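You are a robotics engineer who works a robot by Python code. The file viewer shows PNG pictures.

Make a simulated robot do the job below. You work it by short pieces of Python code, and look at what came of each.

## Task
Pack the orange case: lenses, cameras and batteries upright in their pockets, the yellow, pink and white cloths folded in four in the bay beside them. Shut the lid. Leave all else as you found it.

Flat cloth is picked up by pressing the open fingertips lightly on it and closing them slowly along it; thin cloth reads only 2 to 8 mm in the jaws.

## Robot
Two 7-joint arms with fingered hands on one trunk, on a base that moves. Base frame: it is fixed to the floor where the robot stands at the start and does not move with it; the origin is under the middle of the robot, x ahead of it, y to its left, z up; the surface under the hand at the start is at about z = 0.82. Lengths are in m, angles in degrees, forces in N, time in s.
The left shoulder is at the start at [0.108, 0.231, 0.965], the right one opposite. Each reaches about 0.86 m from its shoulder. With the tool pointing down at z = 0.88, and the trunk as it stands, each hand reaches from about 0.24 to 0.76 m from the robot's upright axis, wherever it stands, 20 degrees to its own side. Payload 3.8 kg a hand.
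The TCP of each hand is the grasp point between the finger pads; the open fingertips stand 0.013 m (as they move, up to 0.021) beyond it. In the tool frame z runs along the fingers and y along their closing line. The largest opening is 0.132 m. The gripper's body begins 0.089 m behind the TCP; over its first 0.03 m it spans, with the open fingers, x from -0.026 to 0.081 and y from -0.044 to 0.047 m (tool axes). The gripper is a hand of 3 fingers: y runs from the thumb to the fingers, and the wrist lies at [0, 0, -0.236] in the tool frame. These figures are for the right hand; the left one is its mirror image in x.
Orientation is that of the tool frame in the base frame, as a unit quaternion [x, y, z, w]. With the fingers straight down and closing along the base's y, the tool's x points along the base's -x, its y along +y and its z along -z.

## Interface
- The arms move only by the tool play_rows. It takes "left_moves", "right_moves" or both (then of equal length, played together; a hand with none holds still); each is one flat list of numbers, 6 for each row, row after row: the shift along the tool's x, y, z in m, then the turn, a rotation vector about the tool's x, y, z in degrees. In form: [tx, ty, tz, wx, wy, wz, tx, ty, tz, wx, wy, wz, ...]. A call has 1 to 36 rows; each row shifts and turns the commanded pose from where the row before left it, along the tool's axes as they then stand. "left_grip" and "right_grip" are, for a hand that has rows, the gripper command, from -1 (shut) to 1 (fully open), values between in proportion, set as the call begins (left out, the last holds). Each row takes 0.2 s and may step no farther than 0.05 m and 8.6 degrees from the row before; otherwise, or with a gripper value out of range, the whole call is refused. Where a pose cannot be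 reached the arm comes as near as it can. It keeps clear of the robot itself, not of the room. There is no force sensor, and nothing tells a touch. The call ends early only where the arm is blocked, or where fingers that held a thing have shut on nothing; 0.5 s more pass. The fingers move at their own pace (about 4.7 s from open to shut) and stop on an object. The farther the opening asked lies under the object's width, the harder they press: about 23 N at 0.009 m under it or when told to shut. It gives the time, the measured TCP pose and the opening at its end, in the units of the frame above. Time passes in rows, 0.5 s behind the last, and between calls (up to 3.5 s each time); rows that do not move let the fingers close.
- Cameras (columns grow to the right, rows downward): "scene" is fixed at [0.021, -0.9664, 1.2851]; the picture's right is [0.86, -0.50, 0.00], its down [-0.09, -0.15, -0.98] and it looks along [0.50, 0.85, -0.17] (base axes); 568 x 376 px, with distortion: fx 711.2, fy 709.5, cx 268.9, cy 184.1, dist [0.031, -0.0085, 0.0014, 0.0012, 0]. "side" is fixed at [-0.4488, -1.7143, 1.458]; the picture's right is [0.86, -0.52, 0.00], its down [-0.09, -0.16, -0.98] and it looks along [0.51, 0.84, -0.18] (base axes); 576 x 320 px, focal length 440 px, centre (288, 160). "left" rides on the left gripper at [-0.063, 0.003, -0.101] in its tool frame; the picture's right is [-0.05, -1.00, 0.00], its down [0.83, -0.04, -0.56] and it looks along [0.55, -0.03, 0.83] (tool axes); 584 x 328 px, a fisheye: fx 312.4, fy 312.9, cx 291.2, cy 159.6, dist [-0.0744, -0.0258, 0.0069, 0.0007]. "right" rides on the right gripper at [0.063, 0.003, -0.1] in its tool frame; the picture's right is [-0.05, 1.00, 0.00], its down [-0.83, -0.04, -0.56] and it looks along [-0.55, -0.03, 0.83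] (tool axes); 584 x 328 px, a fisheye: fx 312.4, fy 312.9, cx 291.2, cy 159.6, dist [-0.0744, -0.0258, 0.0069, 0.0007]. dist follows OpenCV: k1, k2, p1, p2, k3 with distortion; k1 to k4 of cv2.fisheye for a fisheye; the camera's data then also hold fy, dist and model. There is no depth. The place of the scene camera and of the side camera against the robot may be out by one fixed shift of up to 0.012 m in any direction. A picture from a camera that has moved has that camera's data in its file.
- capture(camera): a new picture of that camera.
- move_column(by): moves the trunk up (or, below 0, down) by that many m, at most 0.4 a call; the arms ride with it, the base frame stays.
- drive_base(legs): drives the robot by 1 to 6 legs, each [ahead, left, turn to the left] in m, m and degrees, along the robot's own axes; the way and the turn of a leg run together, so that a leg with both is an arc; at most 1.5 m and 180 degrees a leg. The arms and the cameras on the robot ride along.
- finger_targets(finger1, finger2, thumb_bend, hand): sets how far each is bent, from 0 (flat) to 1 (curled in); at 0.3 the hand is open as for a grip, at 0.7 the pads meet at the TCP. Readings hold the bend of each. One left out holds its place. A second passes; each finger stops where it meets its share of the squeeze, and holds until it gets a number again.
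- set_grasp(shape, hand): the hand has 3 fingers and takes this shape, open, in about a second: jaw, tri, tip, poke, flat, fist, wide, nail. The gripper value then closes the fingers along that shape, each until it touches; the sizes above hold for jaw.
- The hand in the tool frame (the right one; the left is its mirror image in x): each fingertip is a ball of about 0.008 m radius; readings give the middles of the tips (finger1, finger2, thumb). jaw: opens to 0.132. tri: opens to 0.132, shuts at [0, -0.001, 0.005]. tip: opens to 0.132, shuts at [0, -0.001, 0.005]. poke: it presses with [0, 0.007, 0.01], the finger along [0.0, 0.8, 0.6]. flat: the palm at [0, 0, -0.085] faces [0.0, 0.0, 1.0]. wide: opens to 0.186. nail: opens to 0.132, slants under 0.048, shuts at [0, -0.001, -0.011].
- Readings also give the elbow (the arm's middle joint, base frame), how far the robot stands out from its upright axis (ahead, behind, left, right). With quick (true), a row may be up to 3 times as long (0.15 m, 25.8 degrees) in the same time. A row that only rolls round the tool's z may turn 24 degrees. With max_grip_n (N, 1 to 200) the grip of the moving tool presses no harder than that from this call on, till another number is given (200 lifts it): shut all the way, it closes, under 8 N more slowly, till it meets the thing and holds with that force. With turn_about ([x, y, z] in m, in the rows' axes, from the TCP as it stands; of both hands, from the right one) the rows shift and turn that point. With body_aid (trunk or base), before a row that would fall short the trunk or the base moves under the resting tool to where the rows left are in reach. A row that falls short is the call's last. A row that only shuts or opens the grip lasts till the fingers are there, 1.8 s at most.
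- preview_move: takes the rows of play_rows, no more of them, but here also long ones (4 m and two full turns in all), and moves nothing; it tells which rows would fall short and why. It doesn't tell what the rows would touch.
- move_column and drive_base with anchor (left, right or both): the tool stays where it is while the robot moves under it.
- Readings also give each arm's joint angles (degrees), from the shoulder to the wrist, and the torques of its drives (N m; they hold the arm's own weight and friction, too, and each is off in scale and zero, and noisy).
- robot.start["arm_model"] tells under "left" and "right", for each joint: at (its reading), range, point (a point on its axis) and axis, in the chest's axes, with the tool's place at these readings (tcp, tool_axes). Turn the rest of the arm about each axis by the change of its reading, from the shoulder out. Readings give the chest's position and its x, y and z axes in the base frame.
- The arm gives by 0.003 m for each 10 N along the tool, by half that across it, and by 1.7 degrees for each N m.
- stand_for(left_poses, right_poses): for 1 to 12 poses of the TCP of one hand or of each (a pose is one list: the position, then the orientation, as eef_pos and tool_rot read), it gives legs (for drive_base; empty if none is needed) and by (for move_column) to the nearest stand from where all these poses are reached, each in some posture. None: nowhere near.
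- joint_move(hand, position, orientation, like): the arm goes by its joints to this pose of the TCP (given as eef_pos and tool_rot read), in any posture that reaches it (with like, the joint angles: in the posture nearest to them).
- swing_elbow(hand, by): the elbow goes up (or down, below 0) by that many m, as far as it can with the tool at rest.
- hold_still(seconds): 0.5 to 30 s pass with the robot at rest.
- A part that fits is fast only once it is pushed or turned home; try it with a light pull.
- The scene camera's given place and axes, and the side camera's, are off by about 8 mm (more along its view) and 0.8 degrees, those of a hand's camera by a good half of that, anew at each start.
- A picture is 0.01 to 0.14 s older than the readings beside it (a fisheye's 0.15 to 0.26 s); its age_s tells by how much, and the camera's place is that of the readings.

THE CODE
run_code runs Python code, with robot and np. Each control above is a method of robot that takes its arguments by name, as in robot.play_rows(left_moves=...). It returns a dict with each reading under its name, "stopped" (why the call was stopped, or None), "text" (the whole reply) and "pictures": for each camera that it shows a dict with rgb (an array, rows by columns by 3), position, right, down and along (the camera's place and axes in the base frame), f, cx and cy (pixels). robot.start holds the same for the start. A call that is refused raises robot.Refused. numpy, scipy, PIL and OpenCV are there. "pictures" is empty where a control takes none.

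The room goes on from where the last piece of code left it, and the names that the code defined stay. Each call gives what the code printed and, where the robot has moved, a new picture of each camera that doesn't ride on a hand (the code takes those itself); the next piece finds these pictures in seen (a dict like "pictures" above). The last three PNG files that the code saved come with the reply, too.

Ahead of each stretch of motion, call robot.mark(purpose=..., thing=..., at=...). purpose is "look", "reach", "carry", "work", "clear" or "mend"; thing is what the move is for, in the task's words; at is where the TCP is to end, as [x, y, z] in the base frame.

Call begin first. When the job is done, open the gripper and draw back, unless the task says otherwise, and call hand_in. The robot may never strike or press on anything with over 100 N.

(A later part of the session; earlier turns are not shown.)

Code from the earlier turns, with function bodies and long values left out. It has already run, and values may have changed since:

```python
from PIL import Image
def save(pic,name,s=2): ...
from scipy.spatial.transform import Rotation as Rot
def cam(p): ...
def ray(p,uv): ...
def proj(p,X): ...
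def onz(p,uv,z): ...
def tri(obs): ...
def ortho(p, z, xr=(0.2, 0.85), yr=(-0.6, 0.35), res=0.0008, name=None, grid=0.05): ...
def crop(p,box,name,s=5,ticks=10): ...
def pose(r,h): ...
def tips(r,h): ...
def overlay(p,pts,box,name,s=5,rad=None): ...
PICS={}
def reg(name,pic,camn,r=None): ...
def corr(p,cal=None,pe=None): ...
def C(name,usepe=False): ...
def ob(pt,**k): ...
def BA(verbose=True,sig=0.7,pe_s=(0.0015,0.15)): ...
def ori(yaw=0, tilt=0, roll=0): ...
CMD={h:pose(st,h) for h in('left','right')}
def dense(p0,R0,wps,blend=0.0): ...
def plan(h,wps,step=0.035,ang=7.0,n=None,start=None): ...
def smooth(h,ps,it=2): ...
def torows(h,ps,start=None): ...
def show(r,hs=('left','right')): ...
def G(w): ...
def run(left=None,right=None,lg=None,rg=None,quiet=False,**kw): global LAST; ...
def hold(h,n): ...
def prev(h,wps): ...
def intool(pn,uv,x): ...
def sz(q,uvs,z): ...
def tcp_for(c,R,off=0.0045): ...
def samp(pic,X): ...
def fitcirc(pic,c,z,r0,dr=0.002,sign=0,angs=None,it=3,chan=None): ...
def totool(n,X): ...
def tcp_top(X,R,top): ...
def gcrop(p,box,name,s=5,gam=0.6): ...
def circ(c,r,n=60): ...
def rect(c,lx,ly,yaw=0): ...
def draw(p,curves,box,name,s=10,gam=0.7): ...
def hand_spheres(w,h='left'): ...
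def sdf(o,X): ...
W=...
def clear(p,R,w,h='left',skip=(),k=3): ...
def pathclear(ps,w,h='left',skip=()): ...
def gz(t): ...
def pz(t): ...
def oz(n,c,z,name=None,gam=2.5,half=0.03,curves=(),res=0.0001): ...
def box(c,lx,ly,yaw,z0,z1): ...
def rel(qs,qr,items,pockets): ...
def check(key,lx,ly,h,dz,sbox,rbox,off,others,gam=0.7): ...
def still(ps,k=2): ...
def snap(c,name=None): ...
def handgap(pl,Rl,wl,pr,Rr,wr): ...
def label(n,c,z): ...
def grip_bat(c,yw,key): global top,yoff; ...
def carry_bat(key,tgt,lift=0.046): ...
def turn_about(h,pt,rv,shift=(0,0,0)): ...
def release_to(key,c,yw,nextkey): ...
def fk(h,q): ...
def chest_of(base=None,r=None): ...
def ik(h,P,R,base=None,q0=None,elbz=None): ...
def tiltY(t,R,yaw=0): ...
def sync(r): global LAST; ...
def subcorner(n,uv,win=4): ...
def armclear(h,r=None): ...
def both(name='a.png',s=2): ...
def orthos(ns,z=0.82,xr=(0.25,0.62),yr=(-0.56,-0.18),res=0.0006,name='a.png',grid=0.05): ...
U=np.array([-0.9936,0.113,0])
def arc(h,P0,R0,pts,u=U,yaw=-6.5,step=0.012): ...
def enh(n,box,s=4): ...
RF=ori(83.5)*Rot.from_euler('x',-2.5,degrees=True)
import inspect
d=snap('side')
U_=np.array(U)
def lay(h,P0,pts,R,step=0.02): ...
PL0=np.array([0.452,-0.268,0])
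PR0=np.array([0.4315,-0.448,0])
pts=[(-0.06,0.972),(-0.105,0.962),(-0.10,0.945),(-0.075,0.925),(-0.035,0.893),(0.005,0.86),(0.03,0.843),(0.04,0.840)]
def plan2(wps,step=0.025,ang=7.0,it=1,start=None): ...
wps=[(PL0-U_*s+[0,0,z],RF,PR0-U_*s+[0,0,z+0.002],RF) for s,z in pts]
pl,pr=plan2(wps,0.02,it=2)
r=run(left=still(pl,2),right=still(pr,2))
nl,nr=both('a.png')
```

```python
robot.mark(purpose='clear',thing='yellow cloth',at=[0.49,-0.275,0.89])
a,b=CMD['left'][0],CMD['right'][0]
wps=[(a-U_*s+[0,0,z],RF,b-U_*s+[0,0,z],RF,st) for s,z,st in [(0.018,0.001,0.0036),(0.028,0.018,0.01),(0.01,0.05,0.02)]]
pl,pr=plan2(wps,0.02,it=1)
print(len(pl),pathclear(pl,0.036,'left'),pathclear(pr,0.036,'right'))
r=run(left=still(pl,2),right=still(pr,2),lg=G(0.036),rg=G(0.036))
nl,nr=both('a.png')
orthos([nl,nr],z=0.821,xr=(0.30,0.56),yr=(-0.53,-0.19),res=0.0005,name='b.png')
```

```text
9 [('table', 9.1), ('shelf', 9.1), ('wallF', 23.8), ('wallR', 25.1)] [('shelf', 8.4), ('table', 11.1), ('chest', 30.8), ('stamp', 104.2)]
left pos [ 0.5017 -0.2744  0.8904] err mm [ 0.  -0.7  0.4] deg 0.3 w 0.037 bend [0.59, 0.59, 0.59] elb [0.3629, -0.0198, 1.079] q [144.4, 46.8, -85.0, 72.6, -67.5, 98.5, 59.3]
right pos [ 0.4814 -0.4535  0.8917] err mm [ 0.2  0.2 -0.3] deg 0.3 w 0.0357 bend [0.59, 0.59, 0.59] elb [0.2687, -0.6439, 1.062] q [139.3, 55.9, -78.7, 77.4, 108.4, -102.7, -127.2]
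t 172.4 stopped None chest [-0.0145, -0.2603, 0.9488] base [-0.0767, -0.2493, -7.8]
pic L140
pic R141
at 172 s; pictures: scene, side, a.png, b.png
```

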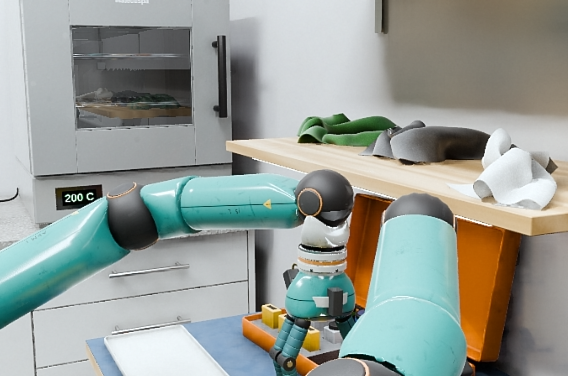

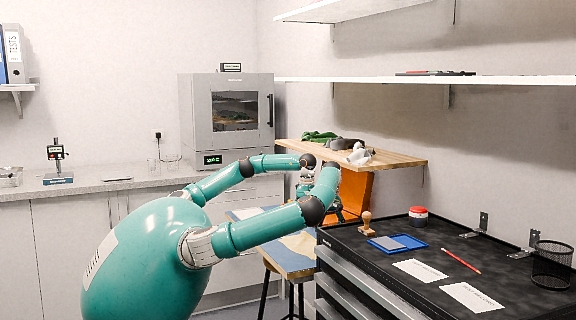

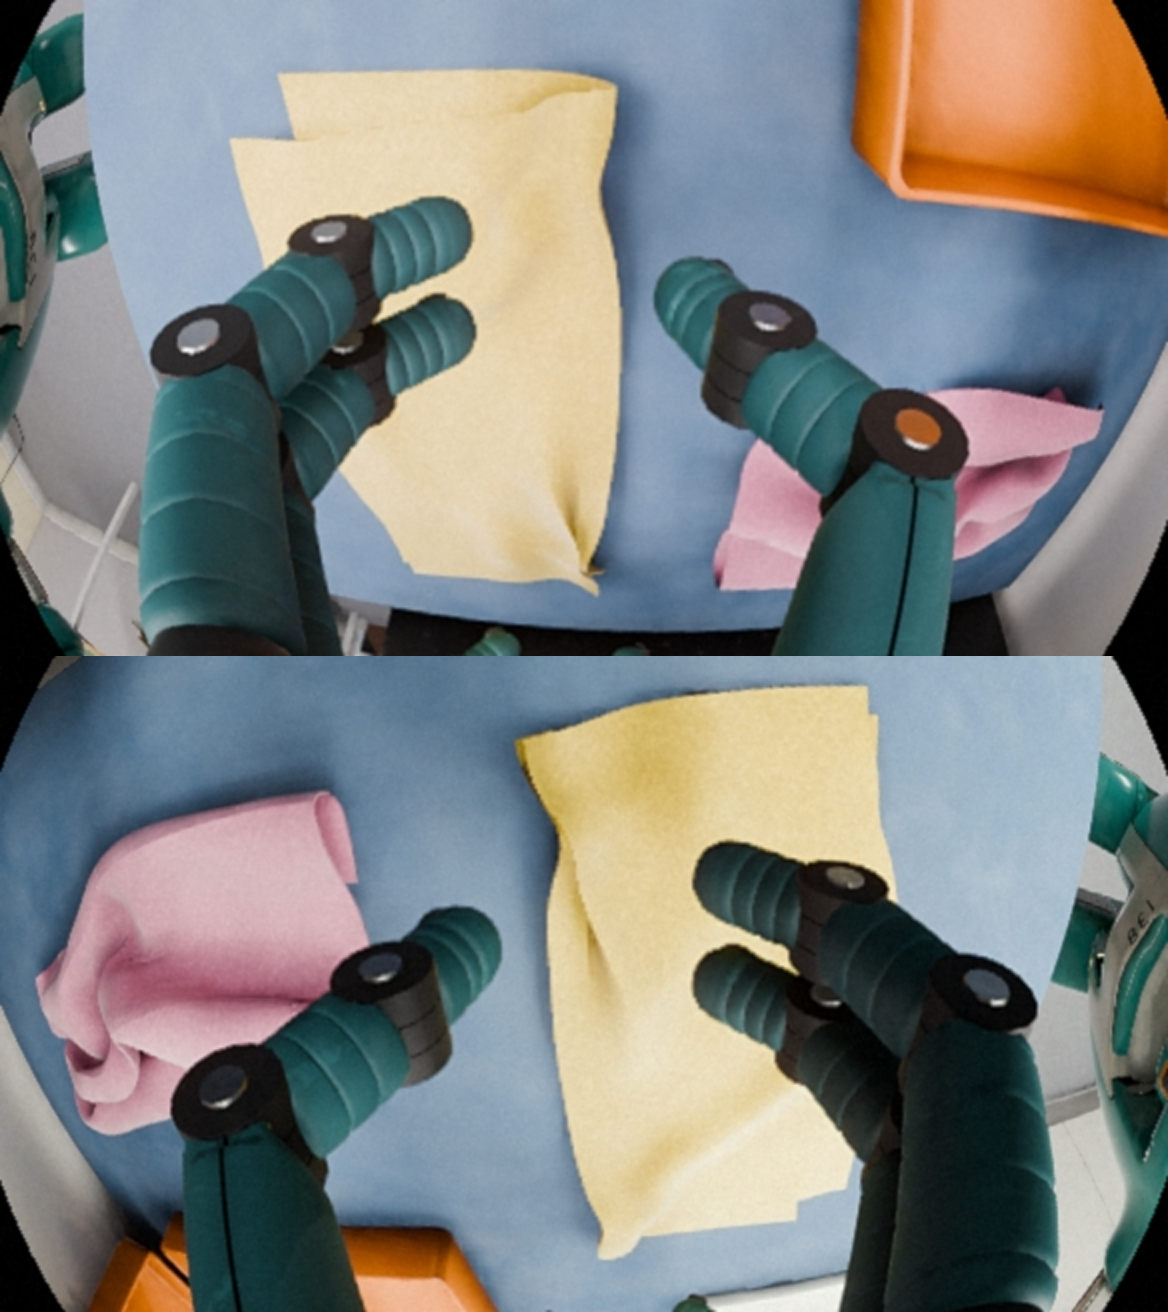

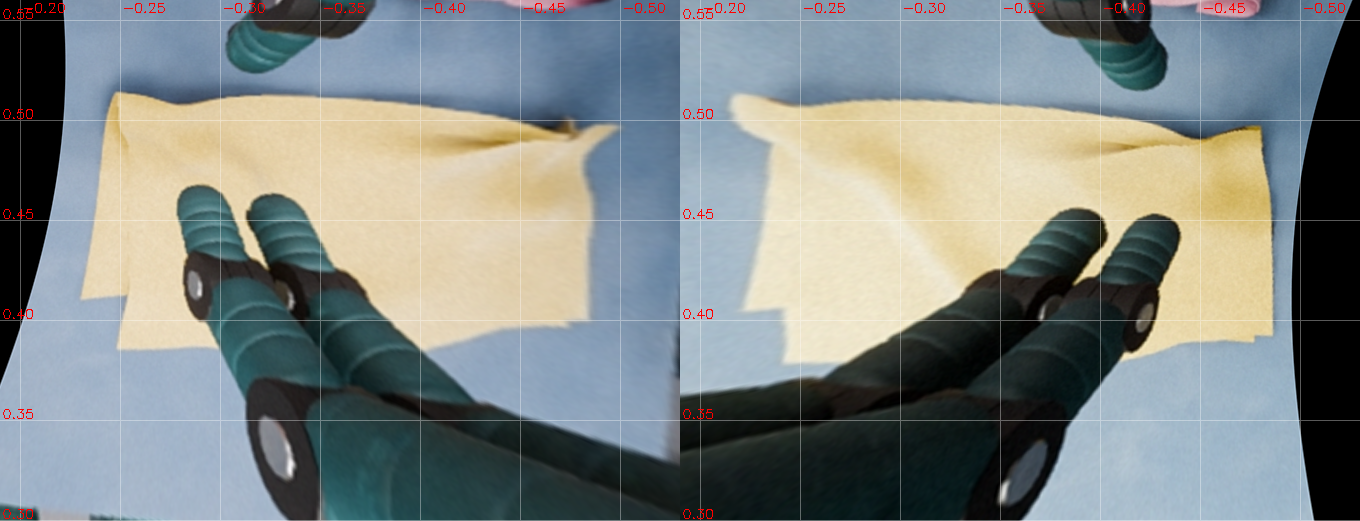

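```python
a=enh('R141',(240,0,460,110),5); b=enh('L140',(190,240,320,310),8)
print(type(a))
a=np.array(a);b=np.array(b)
Image.fromarray(a).save('a.png');Image.fromarray(b).save('b.png')
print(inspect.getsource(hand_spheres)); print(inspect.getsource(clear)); print(W.keys() if hasattr(W,'keys') else W)
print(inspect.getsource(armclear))
```

```text
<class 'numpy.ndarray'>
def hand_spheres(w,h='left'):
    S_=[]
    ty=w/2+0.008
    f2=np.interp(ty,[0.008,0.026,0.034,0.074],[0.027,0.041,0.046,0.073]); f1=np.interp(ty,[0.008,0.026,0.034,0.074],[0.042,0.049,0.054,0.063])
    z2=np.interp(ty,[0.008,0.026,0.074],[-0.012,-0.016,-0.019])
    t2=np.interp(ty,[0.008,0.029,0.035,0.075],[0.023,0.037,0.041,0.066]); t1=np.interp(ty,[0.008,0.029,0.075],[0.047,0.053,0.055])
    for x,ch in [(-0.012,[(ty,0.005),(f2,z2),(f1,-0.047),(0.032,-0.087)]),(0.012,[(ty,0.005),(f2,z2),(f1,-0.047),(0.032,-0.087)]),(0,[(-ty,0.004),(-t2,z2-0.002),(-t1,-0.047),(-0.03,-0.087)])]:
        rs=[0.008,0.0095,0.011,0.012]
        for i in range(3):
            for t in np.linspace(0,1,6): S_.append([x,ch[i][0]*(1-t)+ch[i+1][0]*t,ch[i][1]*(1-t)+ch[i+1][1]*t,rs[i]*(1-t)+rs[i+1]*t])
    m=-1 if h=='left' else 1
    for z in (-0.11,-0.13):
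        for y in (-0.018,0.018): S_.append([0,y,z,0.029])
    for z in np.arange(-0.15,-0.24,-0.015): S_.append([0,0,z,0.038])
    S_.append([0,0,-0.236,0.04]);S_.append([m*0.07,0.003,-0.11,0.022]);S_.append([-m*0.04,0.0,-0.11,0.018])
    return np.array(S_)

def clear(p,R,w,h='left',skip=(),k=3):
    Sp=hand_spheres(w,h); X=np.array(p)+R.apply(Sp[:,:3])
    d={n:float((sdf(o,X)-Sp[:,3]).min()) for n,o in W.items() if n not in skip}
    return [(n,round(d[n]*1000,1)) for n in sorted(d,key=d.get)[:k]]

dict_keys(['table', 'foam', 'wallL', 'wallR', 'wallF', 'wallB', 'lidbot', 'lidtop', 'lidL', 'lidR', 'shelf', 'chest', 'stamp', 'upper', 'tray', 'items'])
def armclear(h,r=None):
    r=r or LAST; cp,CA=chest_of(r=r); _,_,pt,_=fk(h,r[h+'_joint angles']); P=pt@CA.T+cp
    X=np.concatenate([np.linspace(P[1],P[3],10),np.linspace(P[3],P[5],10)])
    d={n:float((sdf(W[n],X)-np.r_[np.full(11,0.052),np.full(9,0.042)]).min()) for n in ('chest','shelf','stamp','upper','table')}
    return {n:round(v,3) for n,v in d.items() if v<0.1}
at 172 s; pictures: a.png, b.png
```

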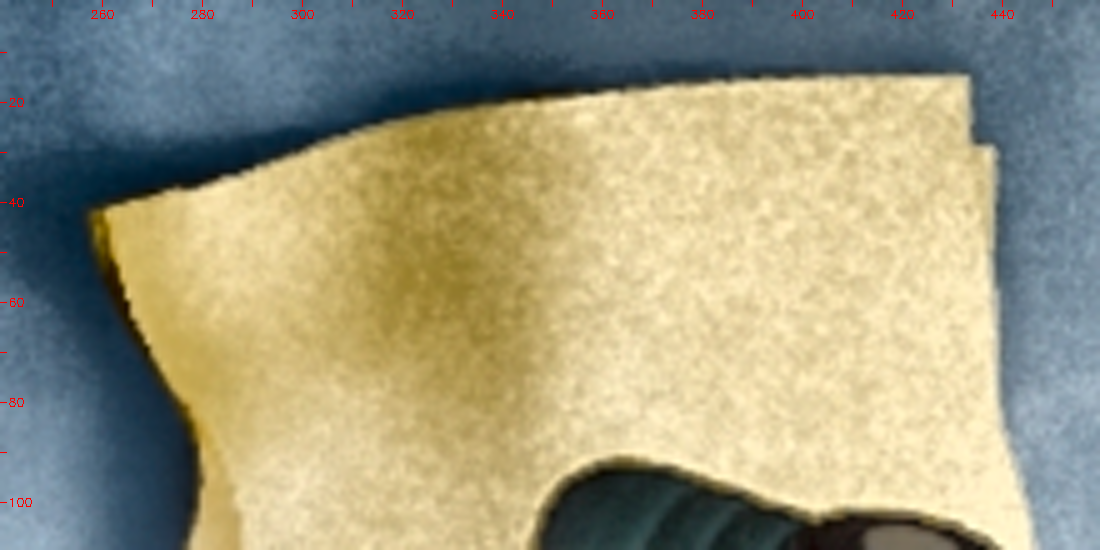

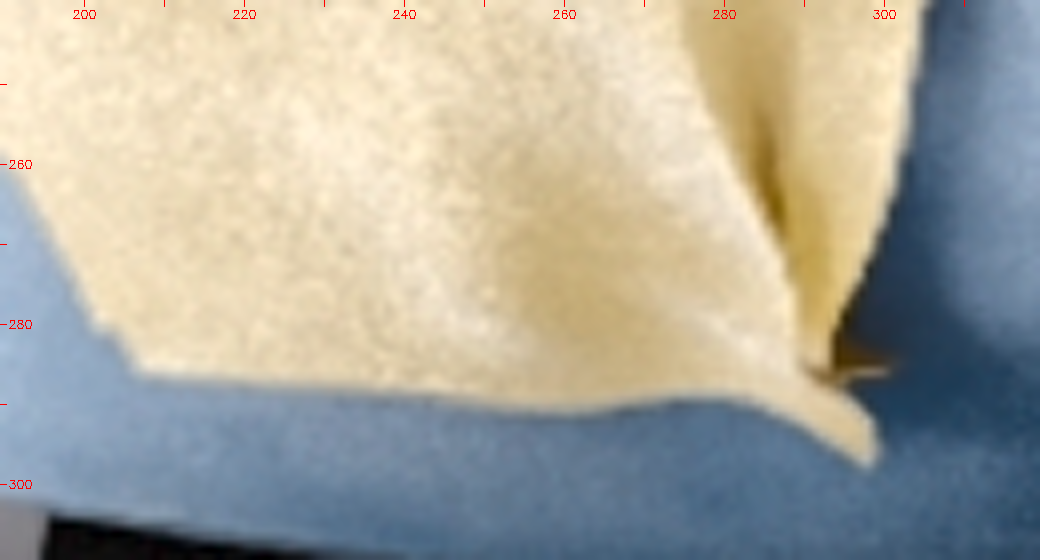

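```python
robot.mark(purpose='work',thing='yellow cloth',at=[0.468,-0.25,0.834])
R0=ori(-9); Rt=R0*Rot.from_euler('x',-6,degrees=True)
th=np.array([0,-0.0235,0.004])
def tcp_for(pt,R,loc): return np.array(pt)-R.apply(loc)
p0=tcp_for((0.447,-0.285,0.8275),Rt,th); p1=tcp_for((0.468,-0.273,0.8275),Rt,th)
print(p0,p1)
pl=smooth('left',plan('left',[(p0+[0,0,0.016],Rt,0.03)],ang=8.3)+plan('left',[(p0,Rt,0.008)],start=(p0+[0,0,0.016],Rt)),1)
pl+=plan('left',[(p1,Rt,0.006)],start=(p0,Rt))
print(len(pl),pathclear(pl,0.03,'left'),min(handgap(p,R,0.03,*CMD['right'],0.036) for p,R in pl))
r=run(left=still(pl,2),lg=G(0.03))
print(tips(r,'left').round(4))
nl,nr=both('a.png')
orthos([nl,nr],z=0.821,xr=(0.30,0.56),yr=(-0.53,-0.19),res=0.0005,name='b.png')
```

```text
[ 0.4506 -0.2623  0.8339] [ 0.4716 -0.2503  0.8339]
19 [('table', 1.6), ('shelf', 18.4), ('tray', 52.5), ('wallF', 59.9)] 0.06544055067506678
left pos [ 0.4718 -0.2507  0.8347] err mm [ 0.2 -0.4  0.8] deg 0.3 w 0.0295 bend [0.61, 0.61, 0.61] elb [0.3729, 0.0081, 1.0399] q [135.7, 50.7, -78.6, 89.3, -77.5, 99.7, -22.2]
t 176.6 stopped None chest [-0.0147, -0.2602, 0.9486] base [-0.0768, -0.2493, -7.8]
[[ 0.4871 -0.2295  0.8316]
 [ 0.4637 -0.2262  0.832 ]
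 [ 0.4677 -0.2745  0.8283]]
pic L142
pic R143
at 177 s; pictures: scene, side, a.png, b.png
```

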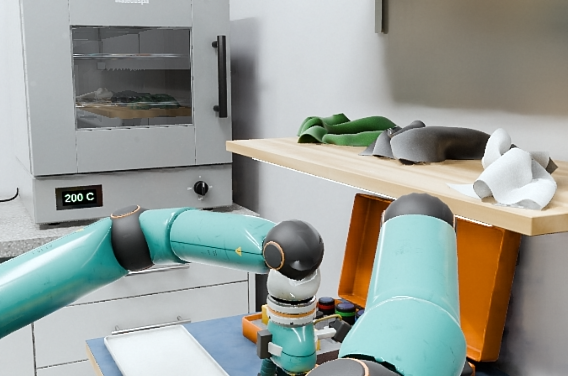

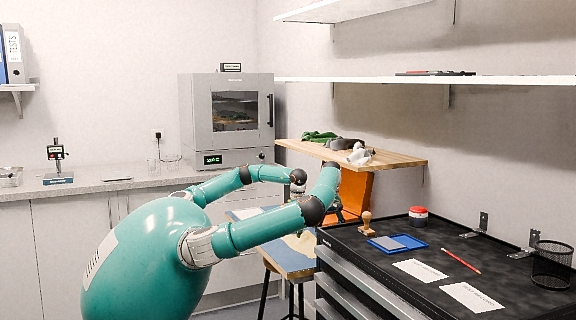

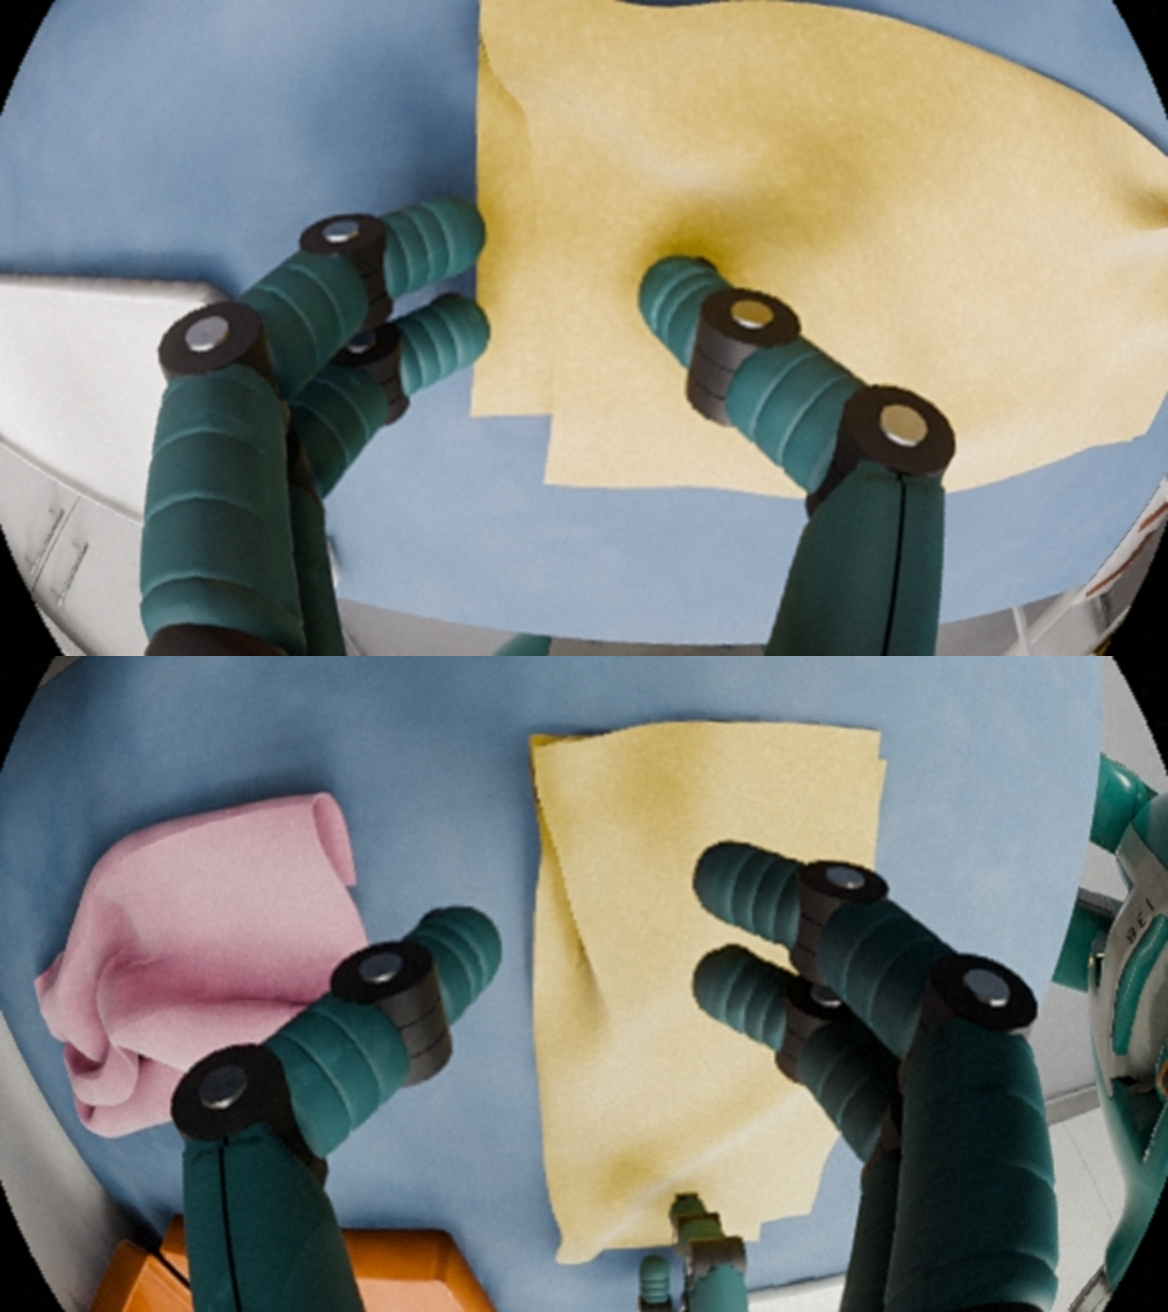

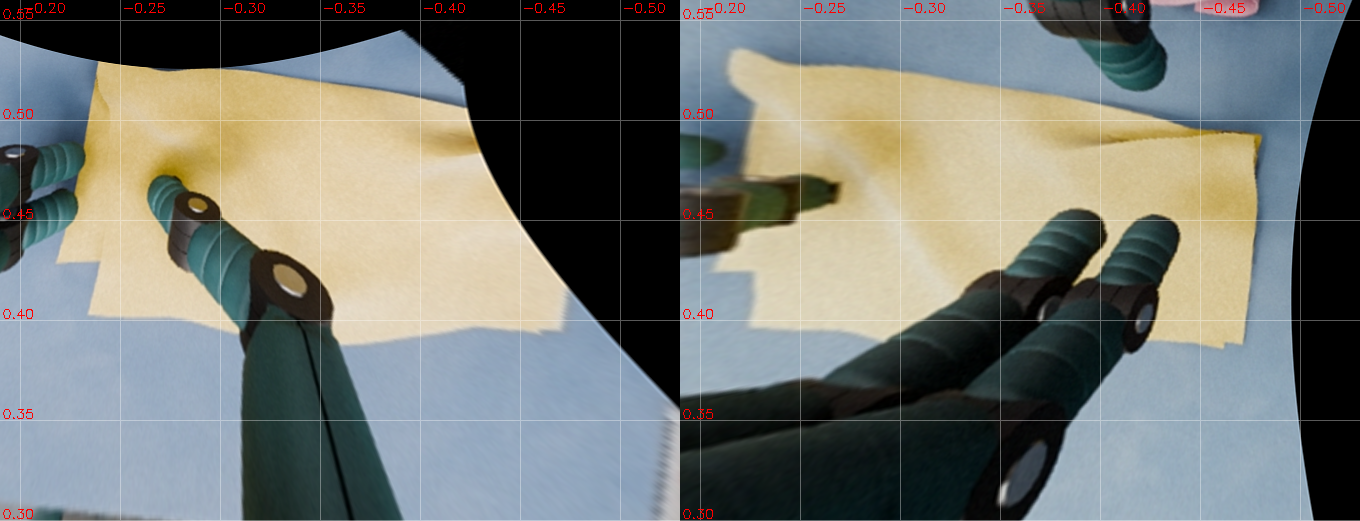

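```python
robot.mark(purpose='work',thing='yellow cloth',at=[0.495,-0.24,0.833])
p=CMD['left'][0]
pl=plan('left',[(p+[0,0,-0.0022],Rt),(p+[0.023,0.011,-0.0022],Rt,0.0055)])
print(pathclear(pl,0.03,'left'))
r=run(left=still(pl,2))
print(tips(r,'left').round(4))
nl,nr=both('a.png')
orthos([nl,nr],z=0.821,xr=(0.33,0.59),yr=(-0.52,-0.18),res=0.0005,name='b.png')
```

```text
[('table', -0.6), ('tray', 44.0), ('shelf', 58.5), ('wallF', 62.3)]
left pos [ 0.4935 -0.2407  0.8341] err mm [-1.1 -1.4  2.4] deg 0.5 w 0.03 bend [0.61, 0.61, 0.61] elb [0.374, 0.0098, 1.0371] q [135.0, 51.0, -78.8, 85.3, -78.5, 99.9, -26.9]
t 178.3 stopped None chest [-0.015, -0.2603, 0.9486] base [-0.0768, -0.2493, -7.8]
[[ 0.5088 -0.2195  0.8309]
 [ 0.4854 -0.2162  0.8313]
 [ 0.4894 -0.2646  0.8278]]
pic L144
pic R145
at 178 s; pictures: scene, side, a.png, b.png
```

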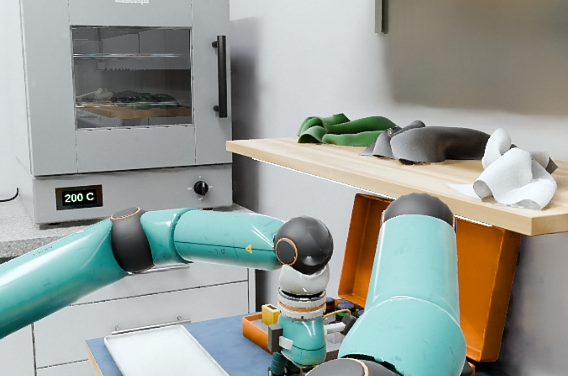

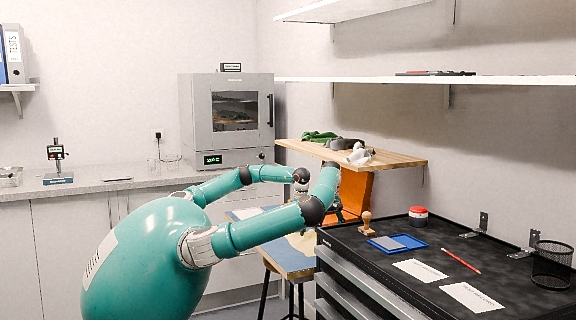

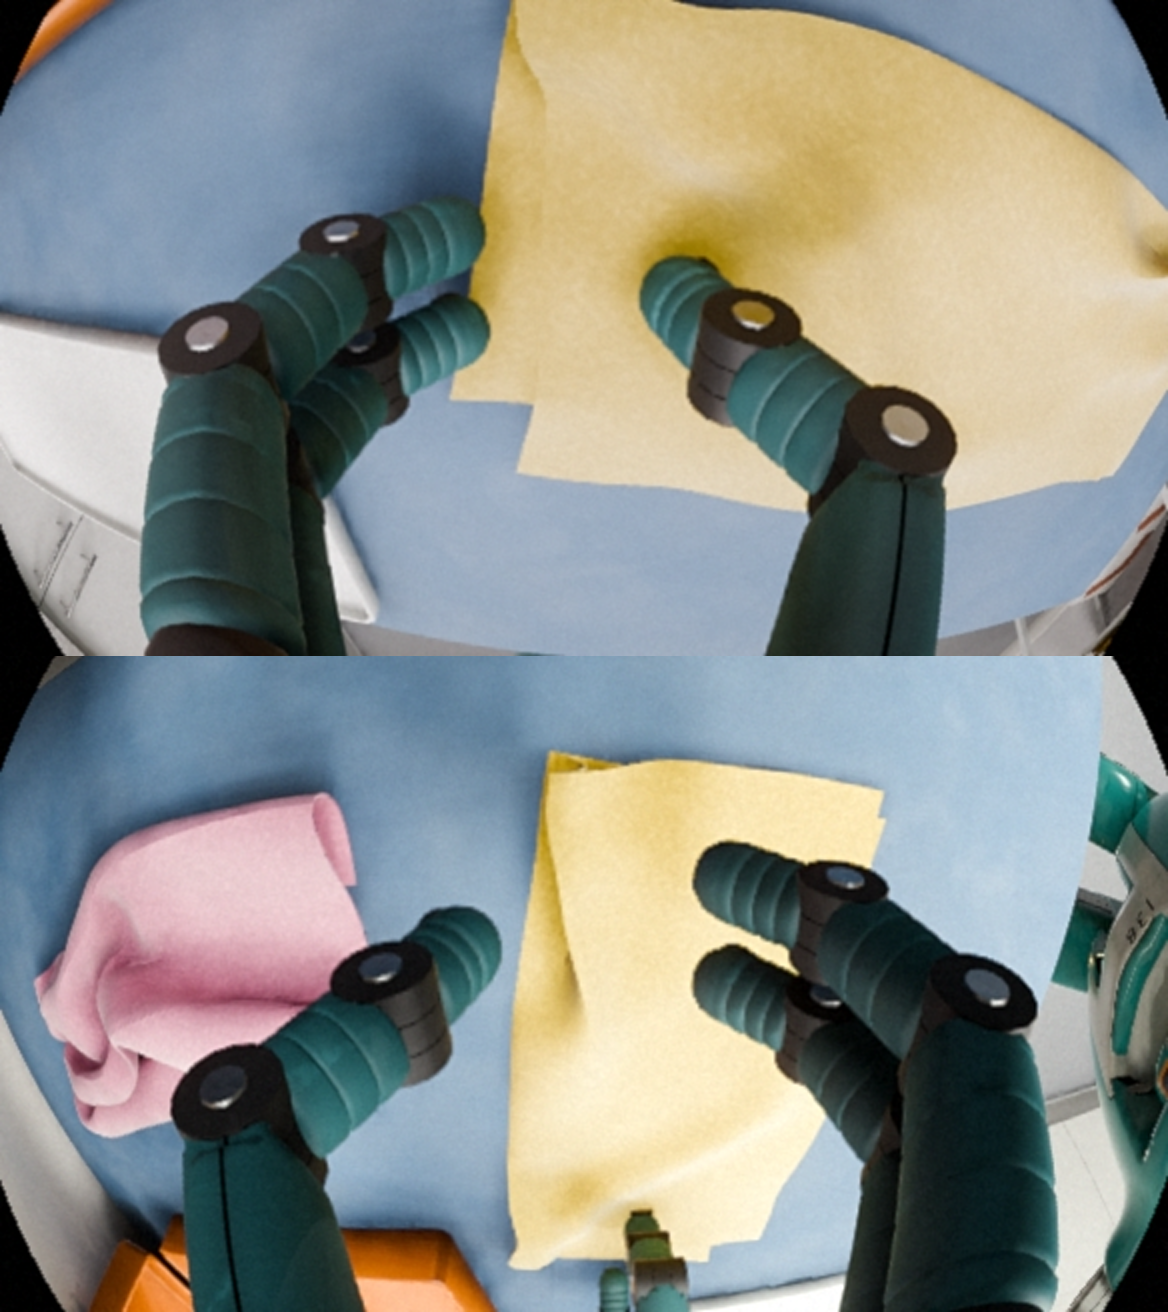

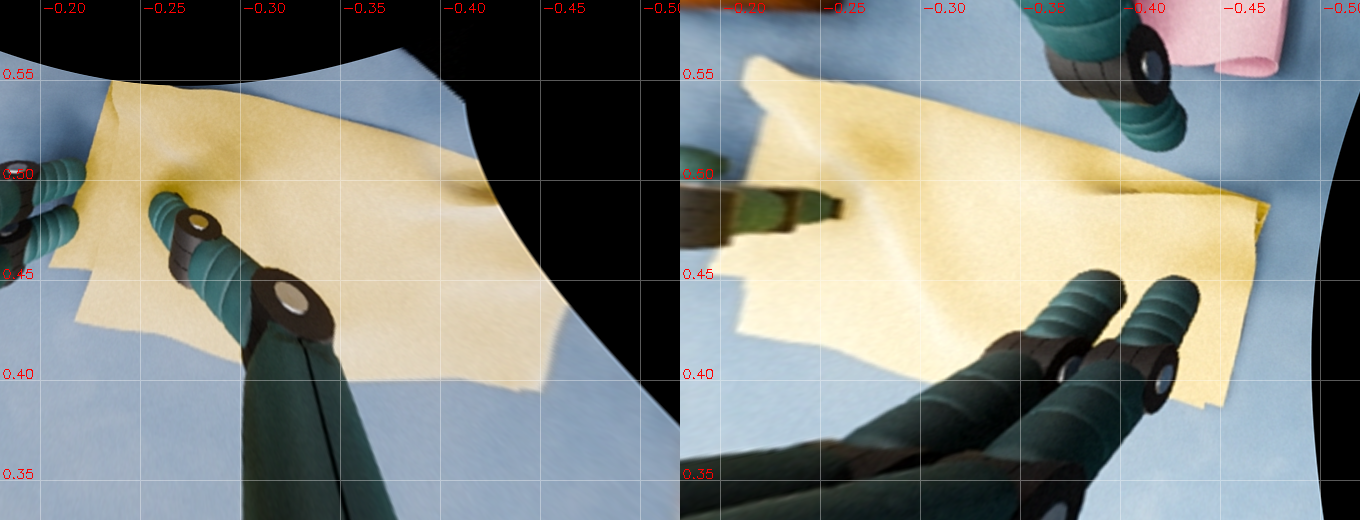

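```python
robot.mark(purpose='work',thing='yellow cloth',at=[0.505,-0.24,0.831])
def Rl(yaw,tilt,lean): return ori(yaw,tilt)*Rot.from_euler('x',lean,degrees=True)
th=np.array([0,-0.0205,0.004]); fn=np.array([0.012,0.0200,0.005])
Ra=Rl(-9,5,-1.2); pa=tcp_for((0.4900,-0.2635,0.8258),Ra,th); pin=pa+Ra.apply(fn); print('pin',pin)
pl=plan('left',[(pa,Ra)],n=3)+[(pa,Ra)]
for k in range(1,8):
    R=Rl(-9+40*k/7,5,-1.2); pl.append((tcp_for(pin,R,fn),R))
print(pathclear(pl,0.024,'left'), pl[-1][0]+pl[-1][1].apply(th))
r=run(left=still(pl,2),lg=G(0.024))
print(tips(r,'left').round(4))
nl,nr=both('a.png')
orthos([nl,nr],z=0.821,xr=(0.33,0.59),yr=(-0.52,-0.18),res=0.0005,name='b.png')
```

```text
pin [ 0.4845 -0.2216  0.8246]
[('table', -1.4), ('tray', 41.3), ('wallF', 47.7), ('wallR', 48.9)] [ 0.5156 -0.2502  0.8258]
left pos [ 0.5045 -0.2341  0.8329] err mm [-0.3 -1.2  2.7] deg 0.2 w 0.0245 bend [0.63, 0.62, 0.63] elb [0.37, 0.0239, 1.0421] q [136.1, 53.8, -81.1, 87.5, -79.1, 95.6, 12.3]
t 181.0 stopped None chest [-0.0148, -0.26, 0.9478] base [-0.0767, -0.2493, -7.8]
[[ 0.5045 -0.2102  0.8297]
 [ 0.4845 -0.2222  0.827 ]
 [ 0.5155 -0.2518  0.8282]]
pic L146
pic R147
at 181 s; pictures: scene, side, a.png, b.png
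```

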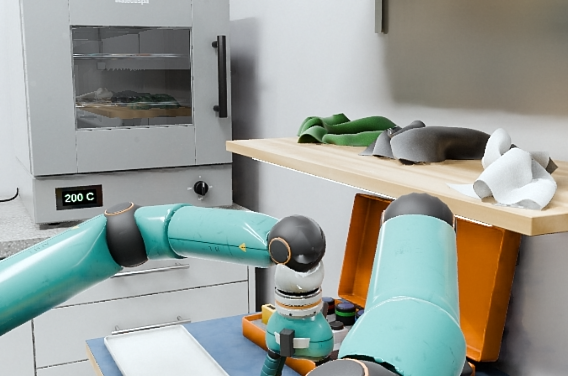

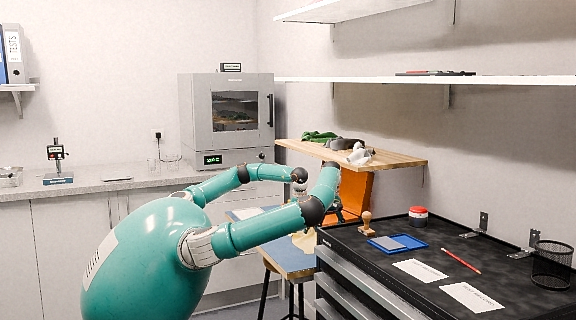

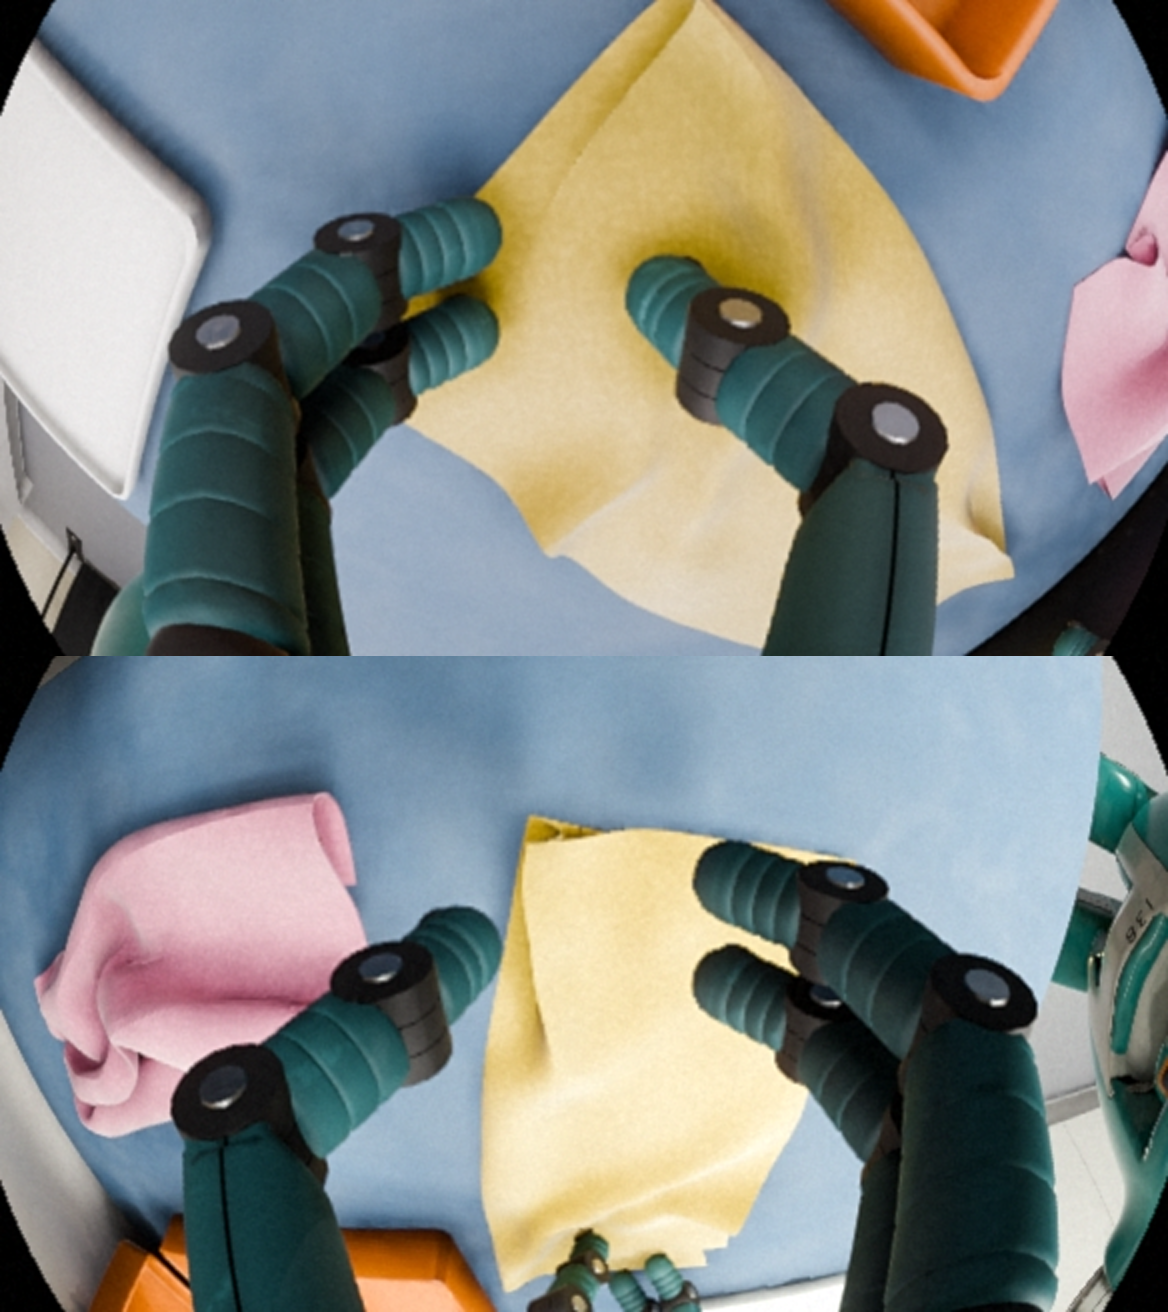

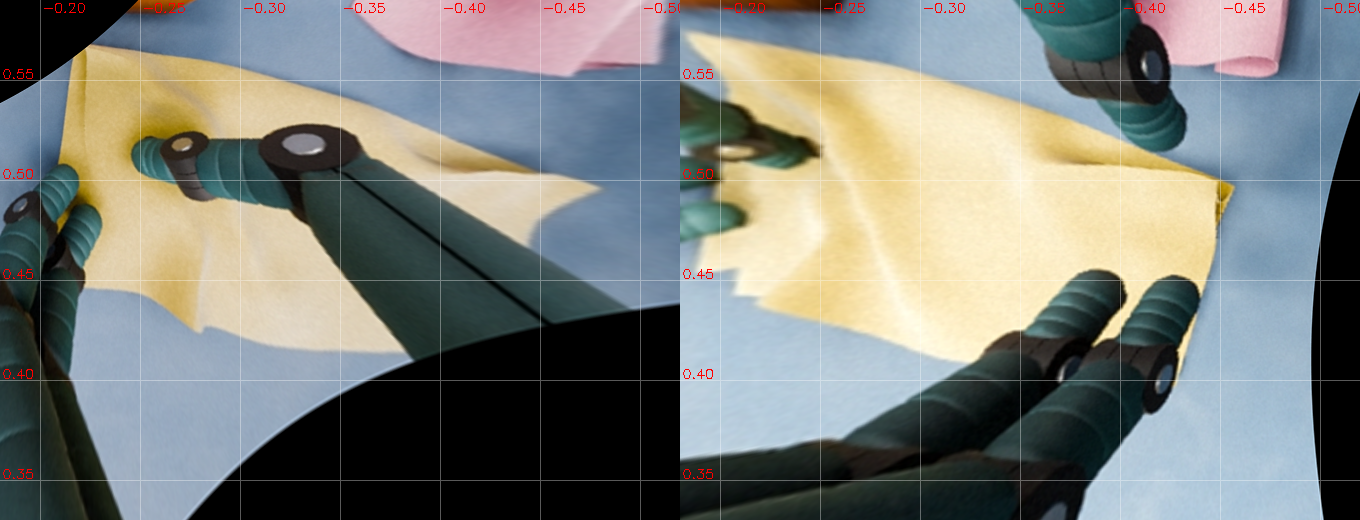

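```python
robot.mark(purpose='reach',thing='yellow cloth',at=[0.508,-0.2265,0.83])
Rs=Rl(-7.5,0,0.5); p,R=CMD['left']
pl=plan('left',[(p+[0,0,0.008],R,0.008),((0.508,-0.2265,0.840),Rs),((0.508,-0.2265,0.8295),Rs,0.0055)],ang=8)
print(len(pl),pathclear(pl,0.034,'left'))
r=run(left=still(pl,2),lg=G(0.034))
print(tips(r,'left').round(4))
nl,nr=both('a.png')
orthos([nl,nr],z=0.821,xr=(0.33,0.59),yr=(-0.50,-0.16),res=0.0005,name='b.png')
```

```text
8 [('table', -1.7), ('tray', 35.4), ('shelf', 42.4), ('wallF', 49.1)]
left pos [ 0.508  -0.2267  0.8319] err mm [ 0.  -0.2  2.4] deg 0.1 w 0.0345 bend [0.6, 0.6, 0.6] elb [0.3708, 0.038, 1.0261] q [132.0, 55.5, -75.9, 85.2, -77.6, 96.5, -29.7]
t 183.1 stopped None chest [-0.0147, -0.26, 0.9479] base [-0.0768, -0.2493, -7.8]
[[ 0.5234 -0.2038  0.826 ]
 [ 0.4991 -0.2002  0.8265]
 [ 0.505  -0.2522  0.8284]]
pic L148
pic R149
at 183 s; pictures: scene, side, a.png, b.png
```

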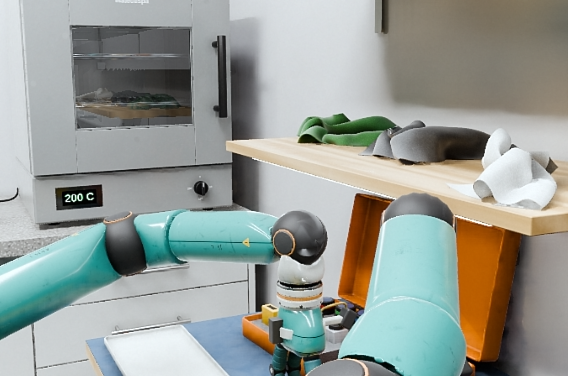

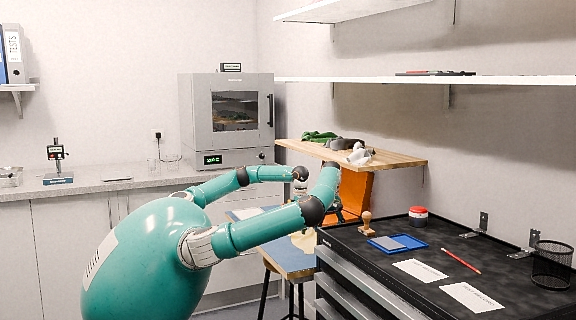

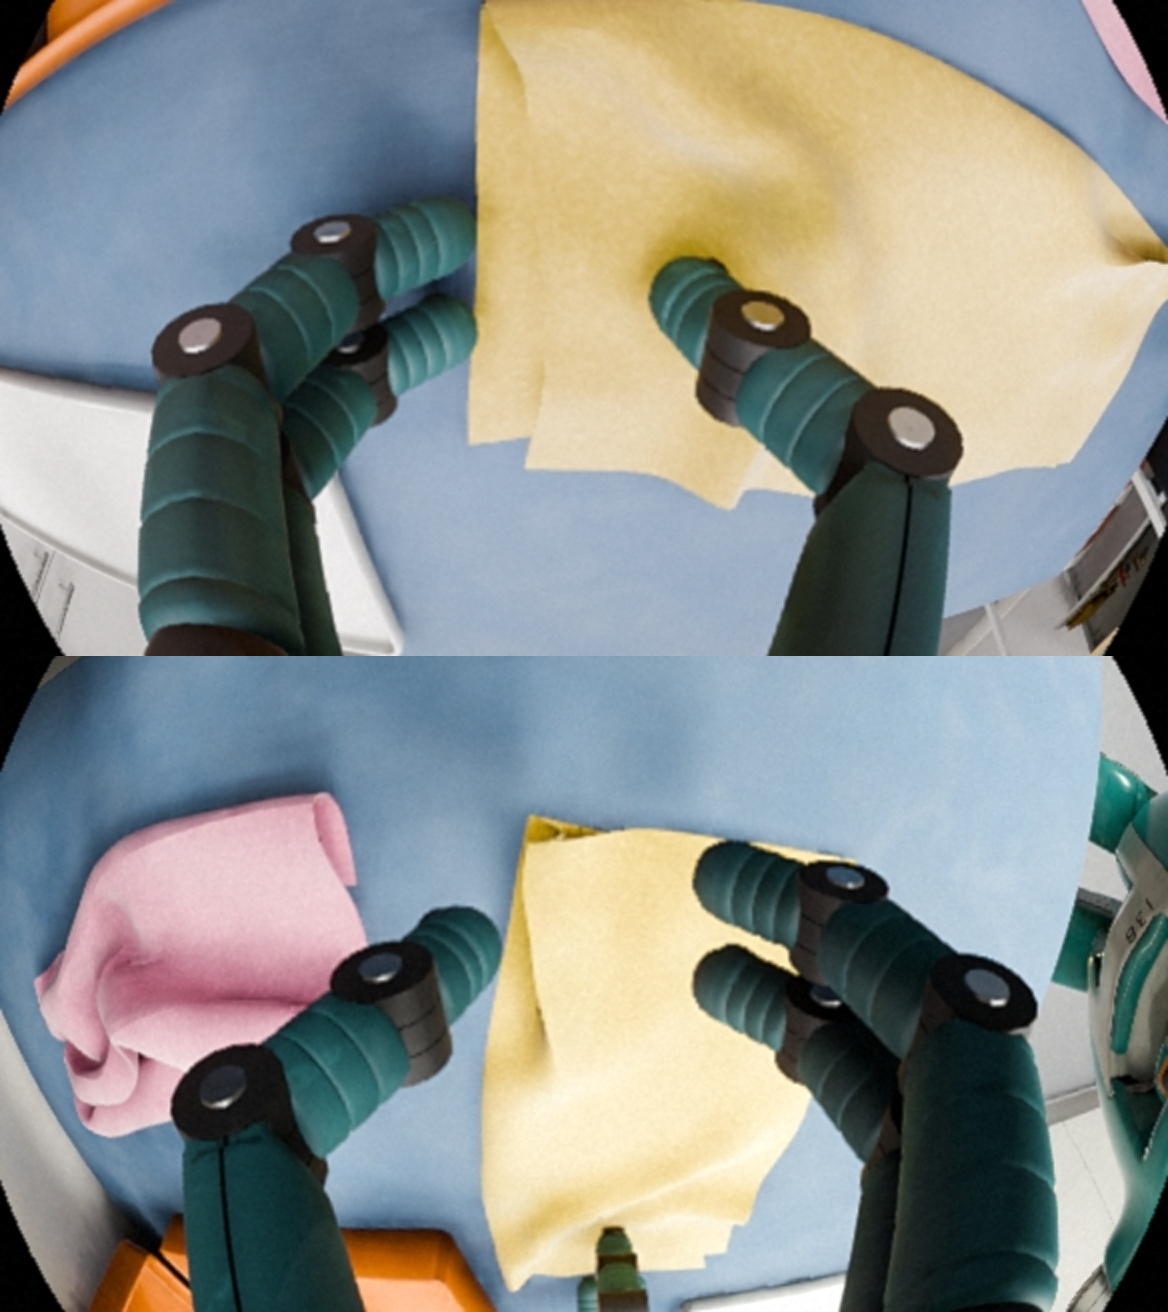

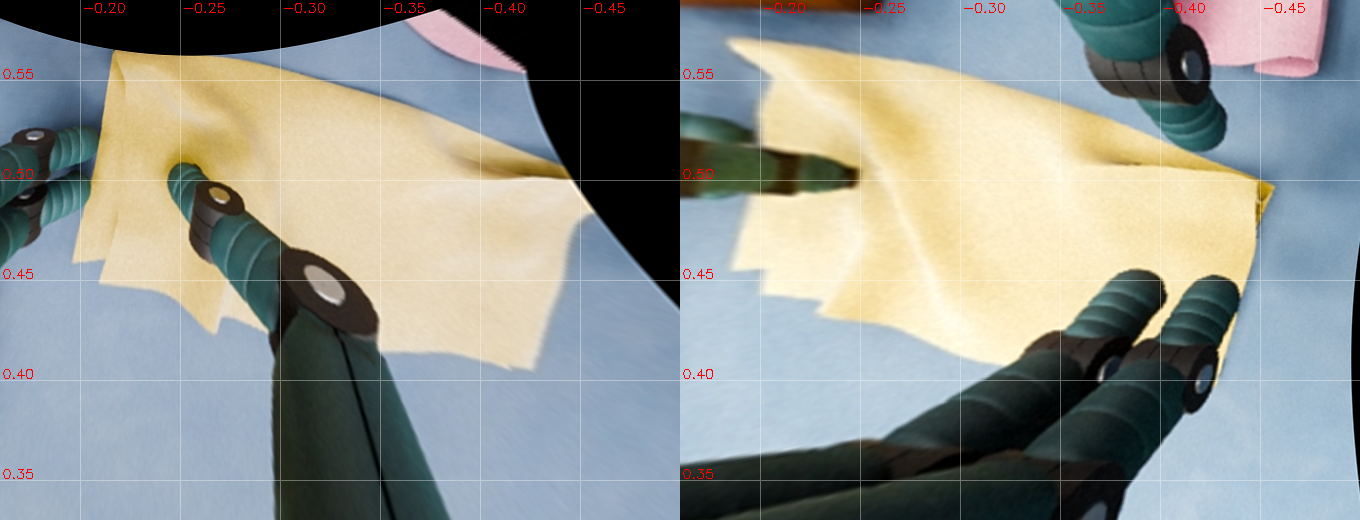

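```python
robot.mark(purpose='reach',thing='yellow cloth',at=[0.51,-0.212,0.83])
p,R=CMD['left']
pl=plan('left',[(p+R.apply([0,0.015,0])*[1,1,0],R)],n=6)
r=run(left=still(pl,3),lg=-1,max_grip_n=23)
print(r['left_fingertips'])
nl,nr=both('a.png')
```

```text
left pos [ 0.5101 -0.2121  0.8333] err mm [ 0.1 -0.5  3.8] deg 0.2 w 0.0 bend [0.71, 0.72, 0.7] elb [0.368, 0.05, 1.0259] q [131.5, 57.7, -75.6, 86.3, -77.6, 96.7, -30.8]
t 185.4 stopped None chest [-0.0148, -0.2599, 0.9478] base [-0.0768, -0.2493, -7.8]
[[-0.0113, 0.0042, 0.006], [0.0123, 0.002, 0.0058], [0.0002, -0.0106, 0.0057]]
pic L150
pic R151
at 186 s; pictures: scene, side, a.png
```

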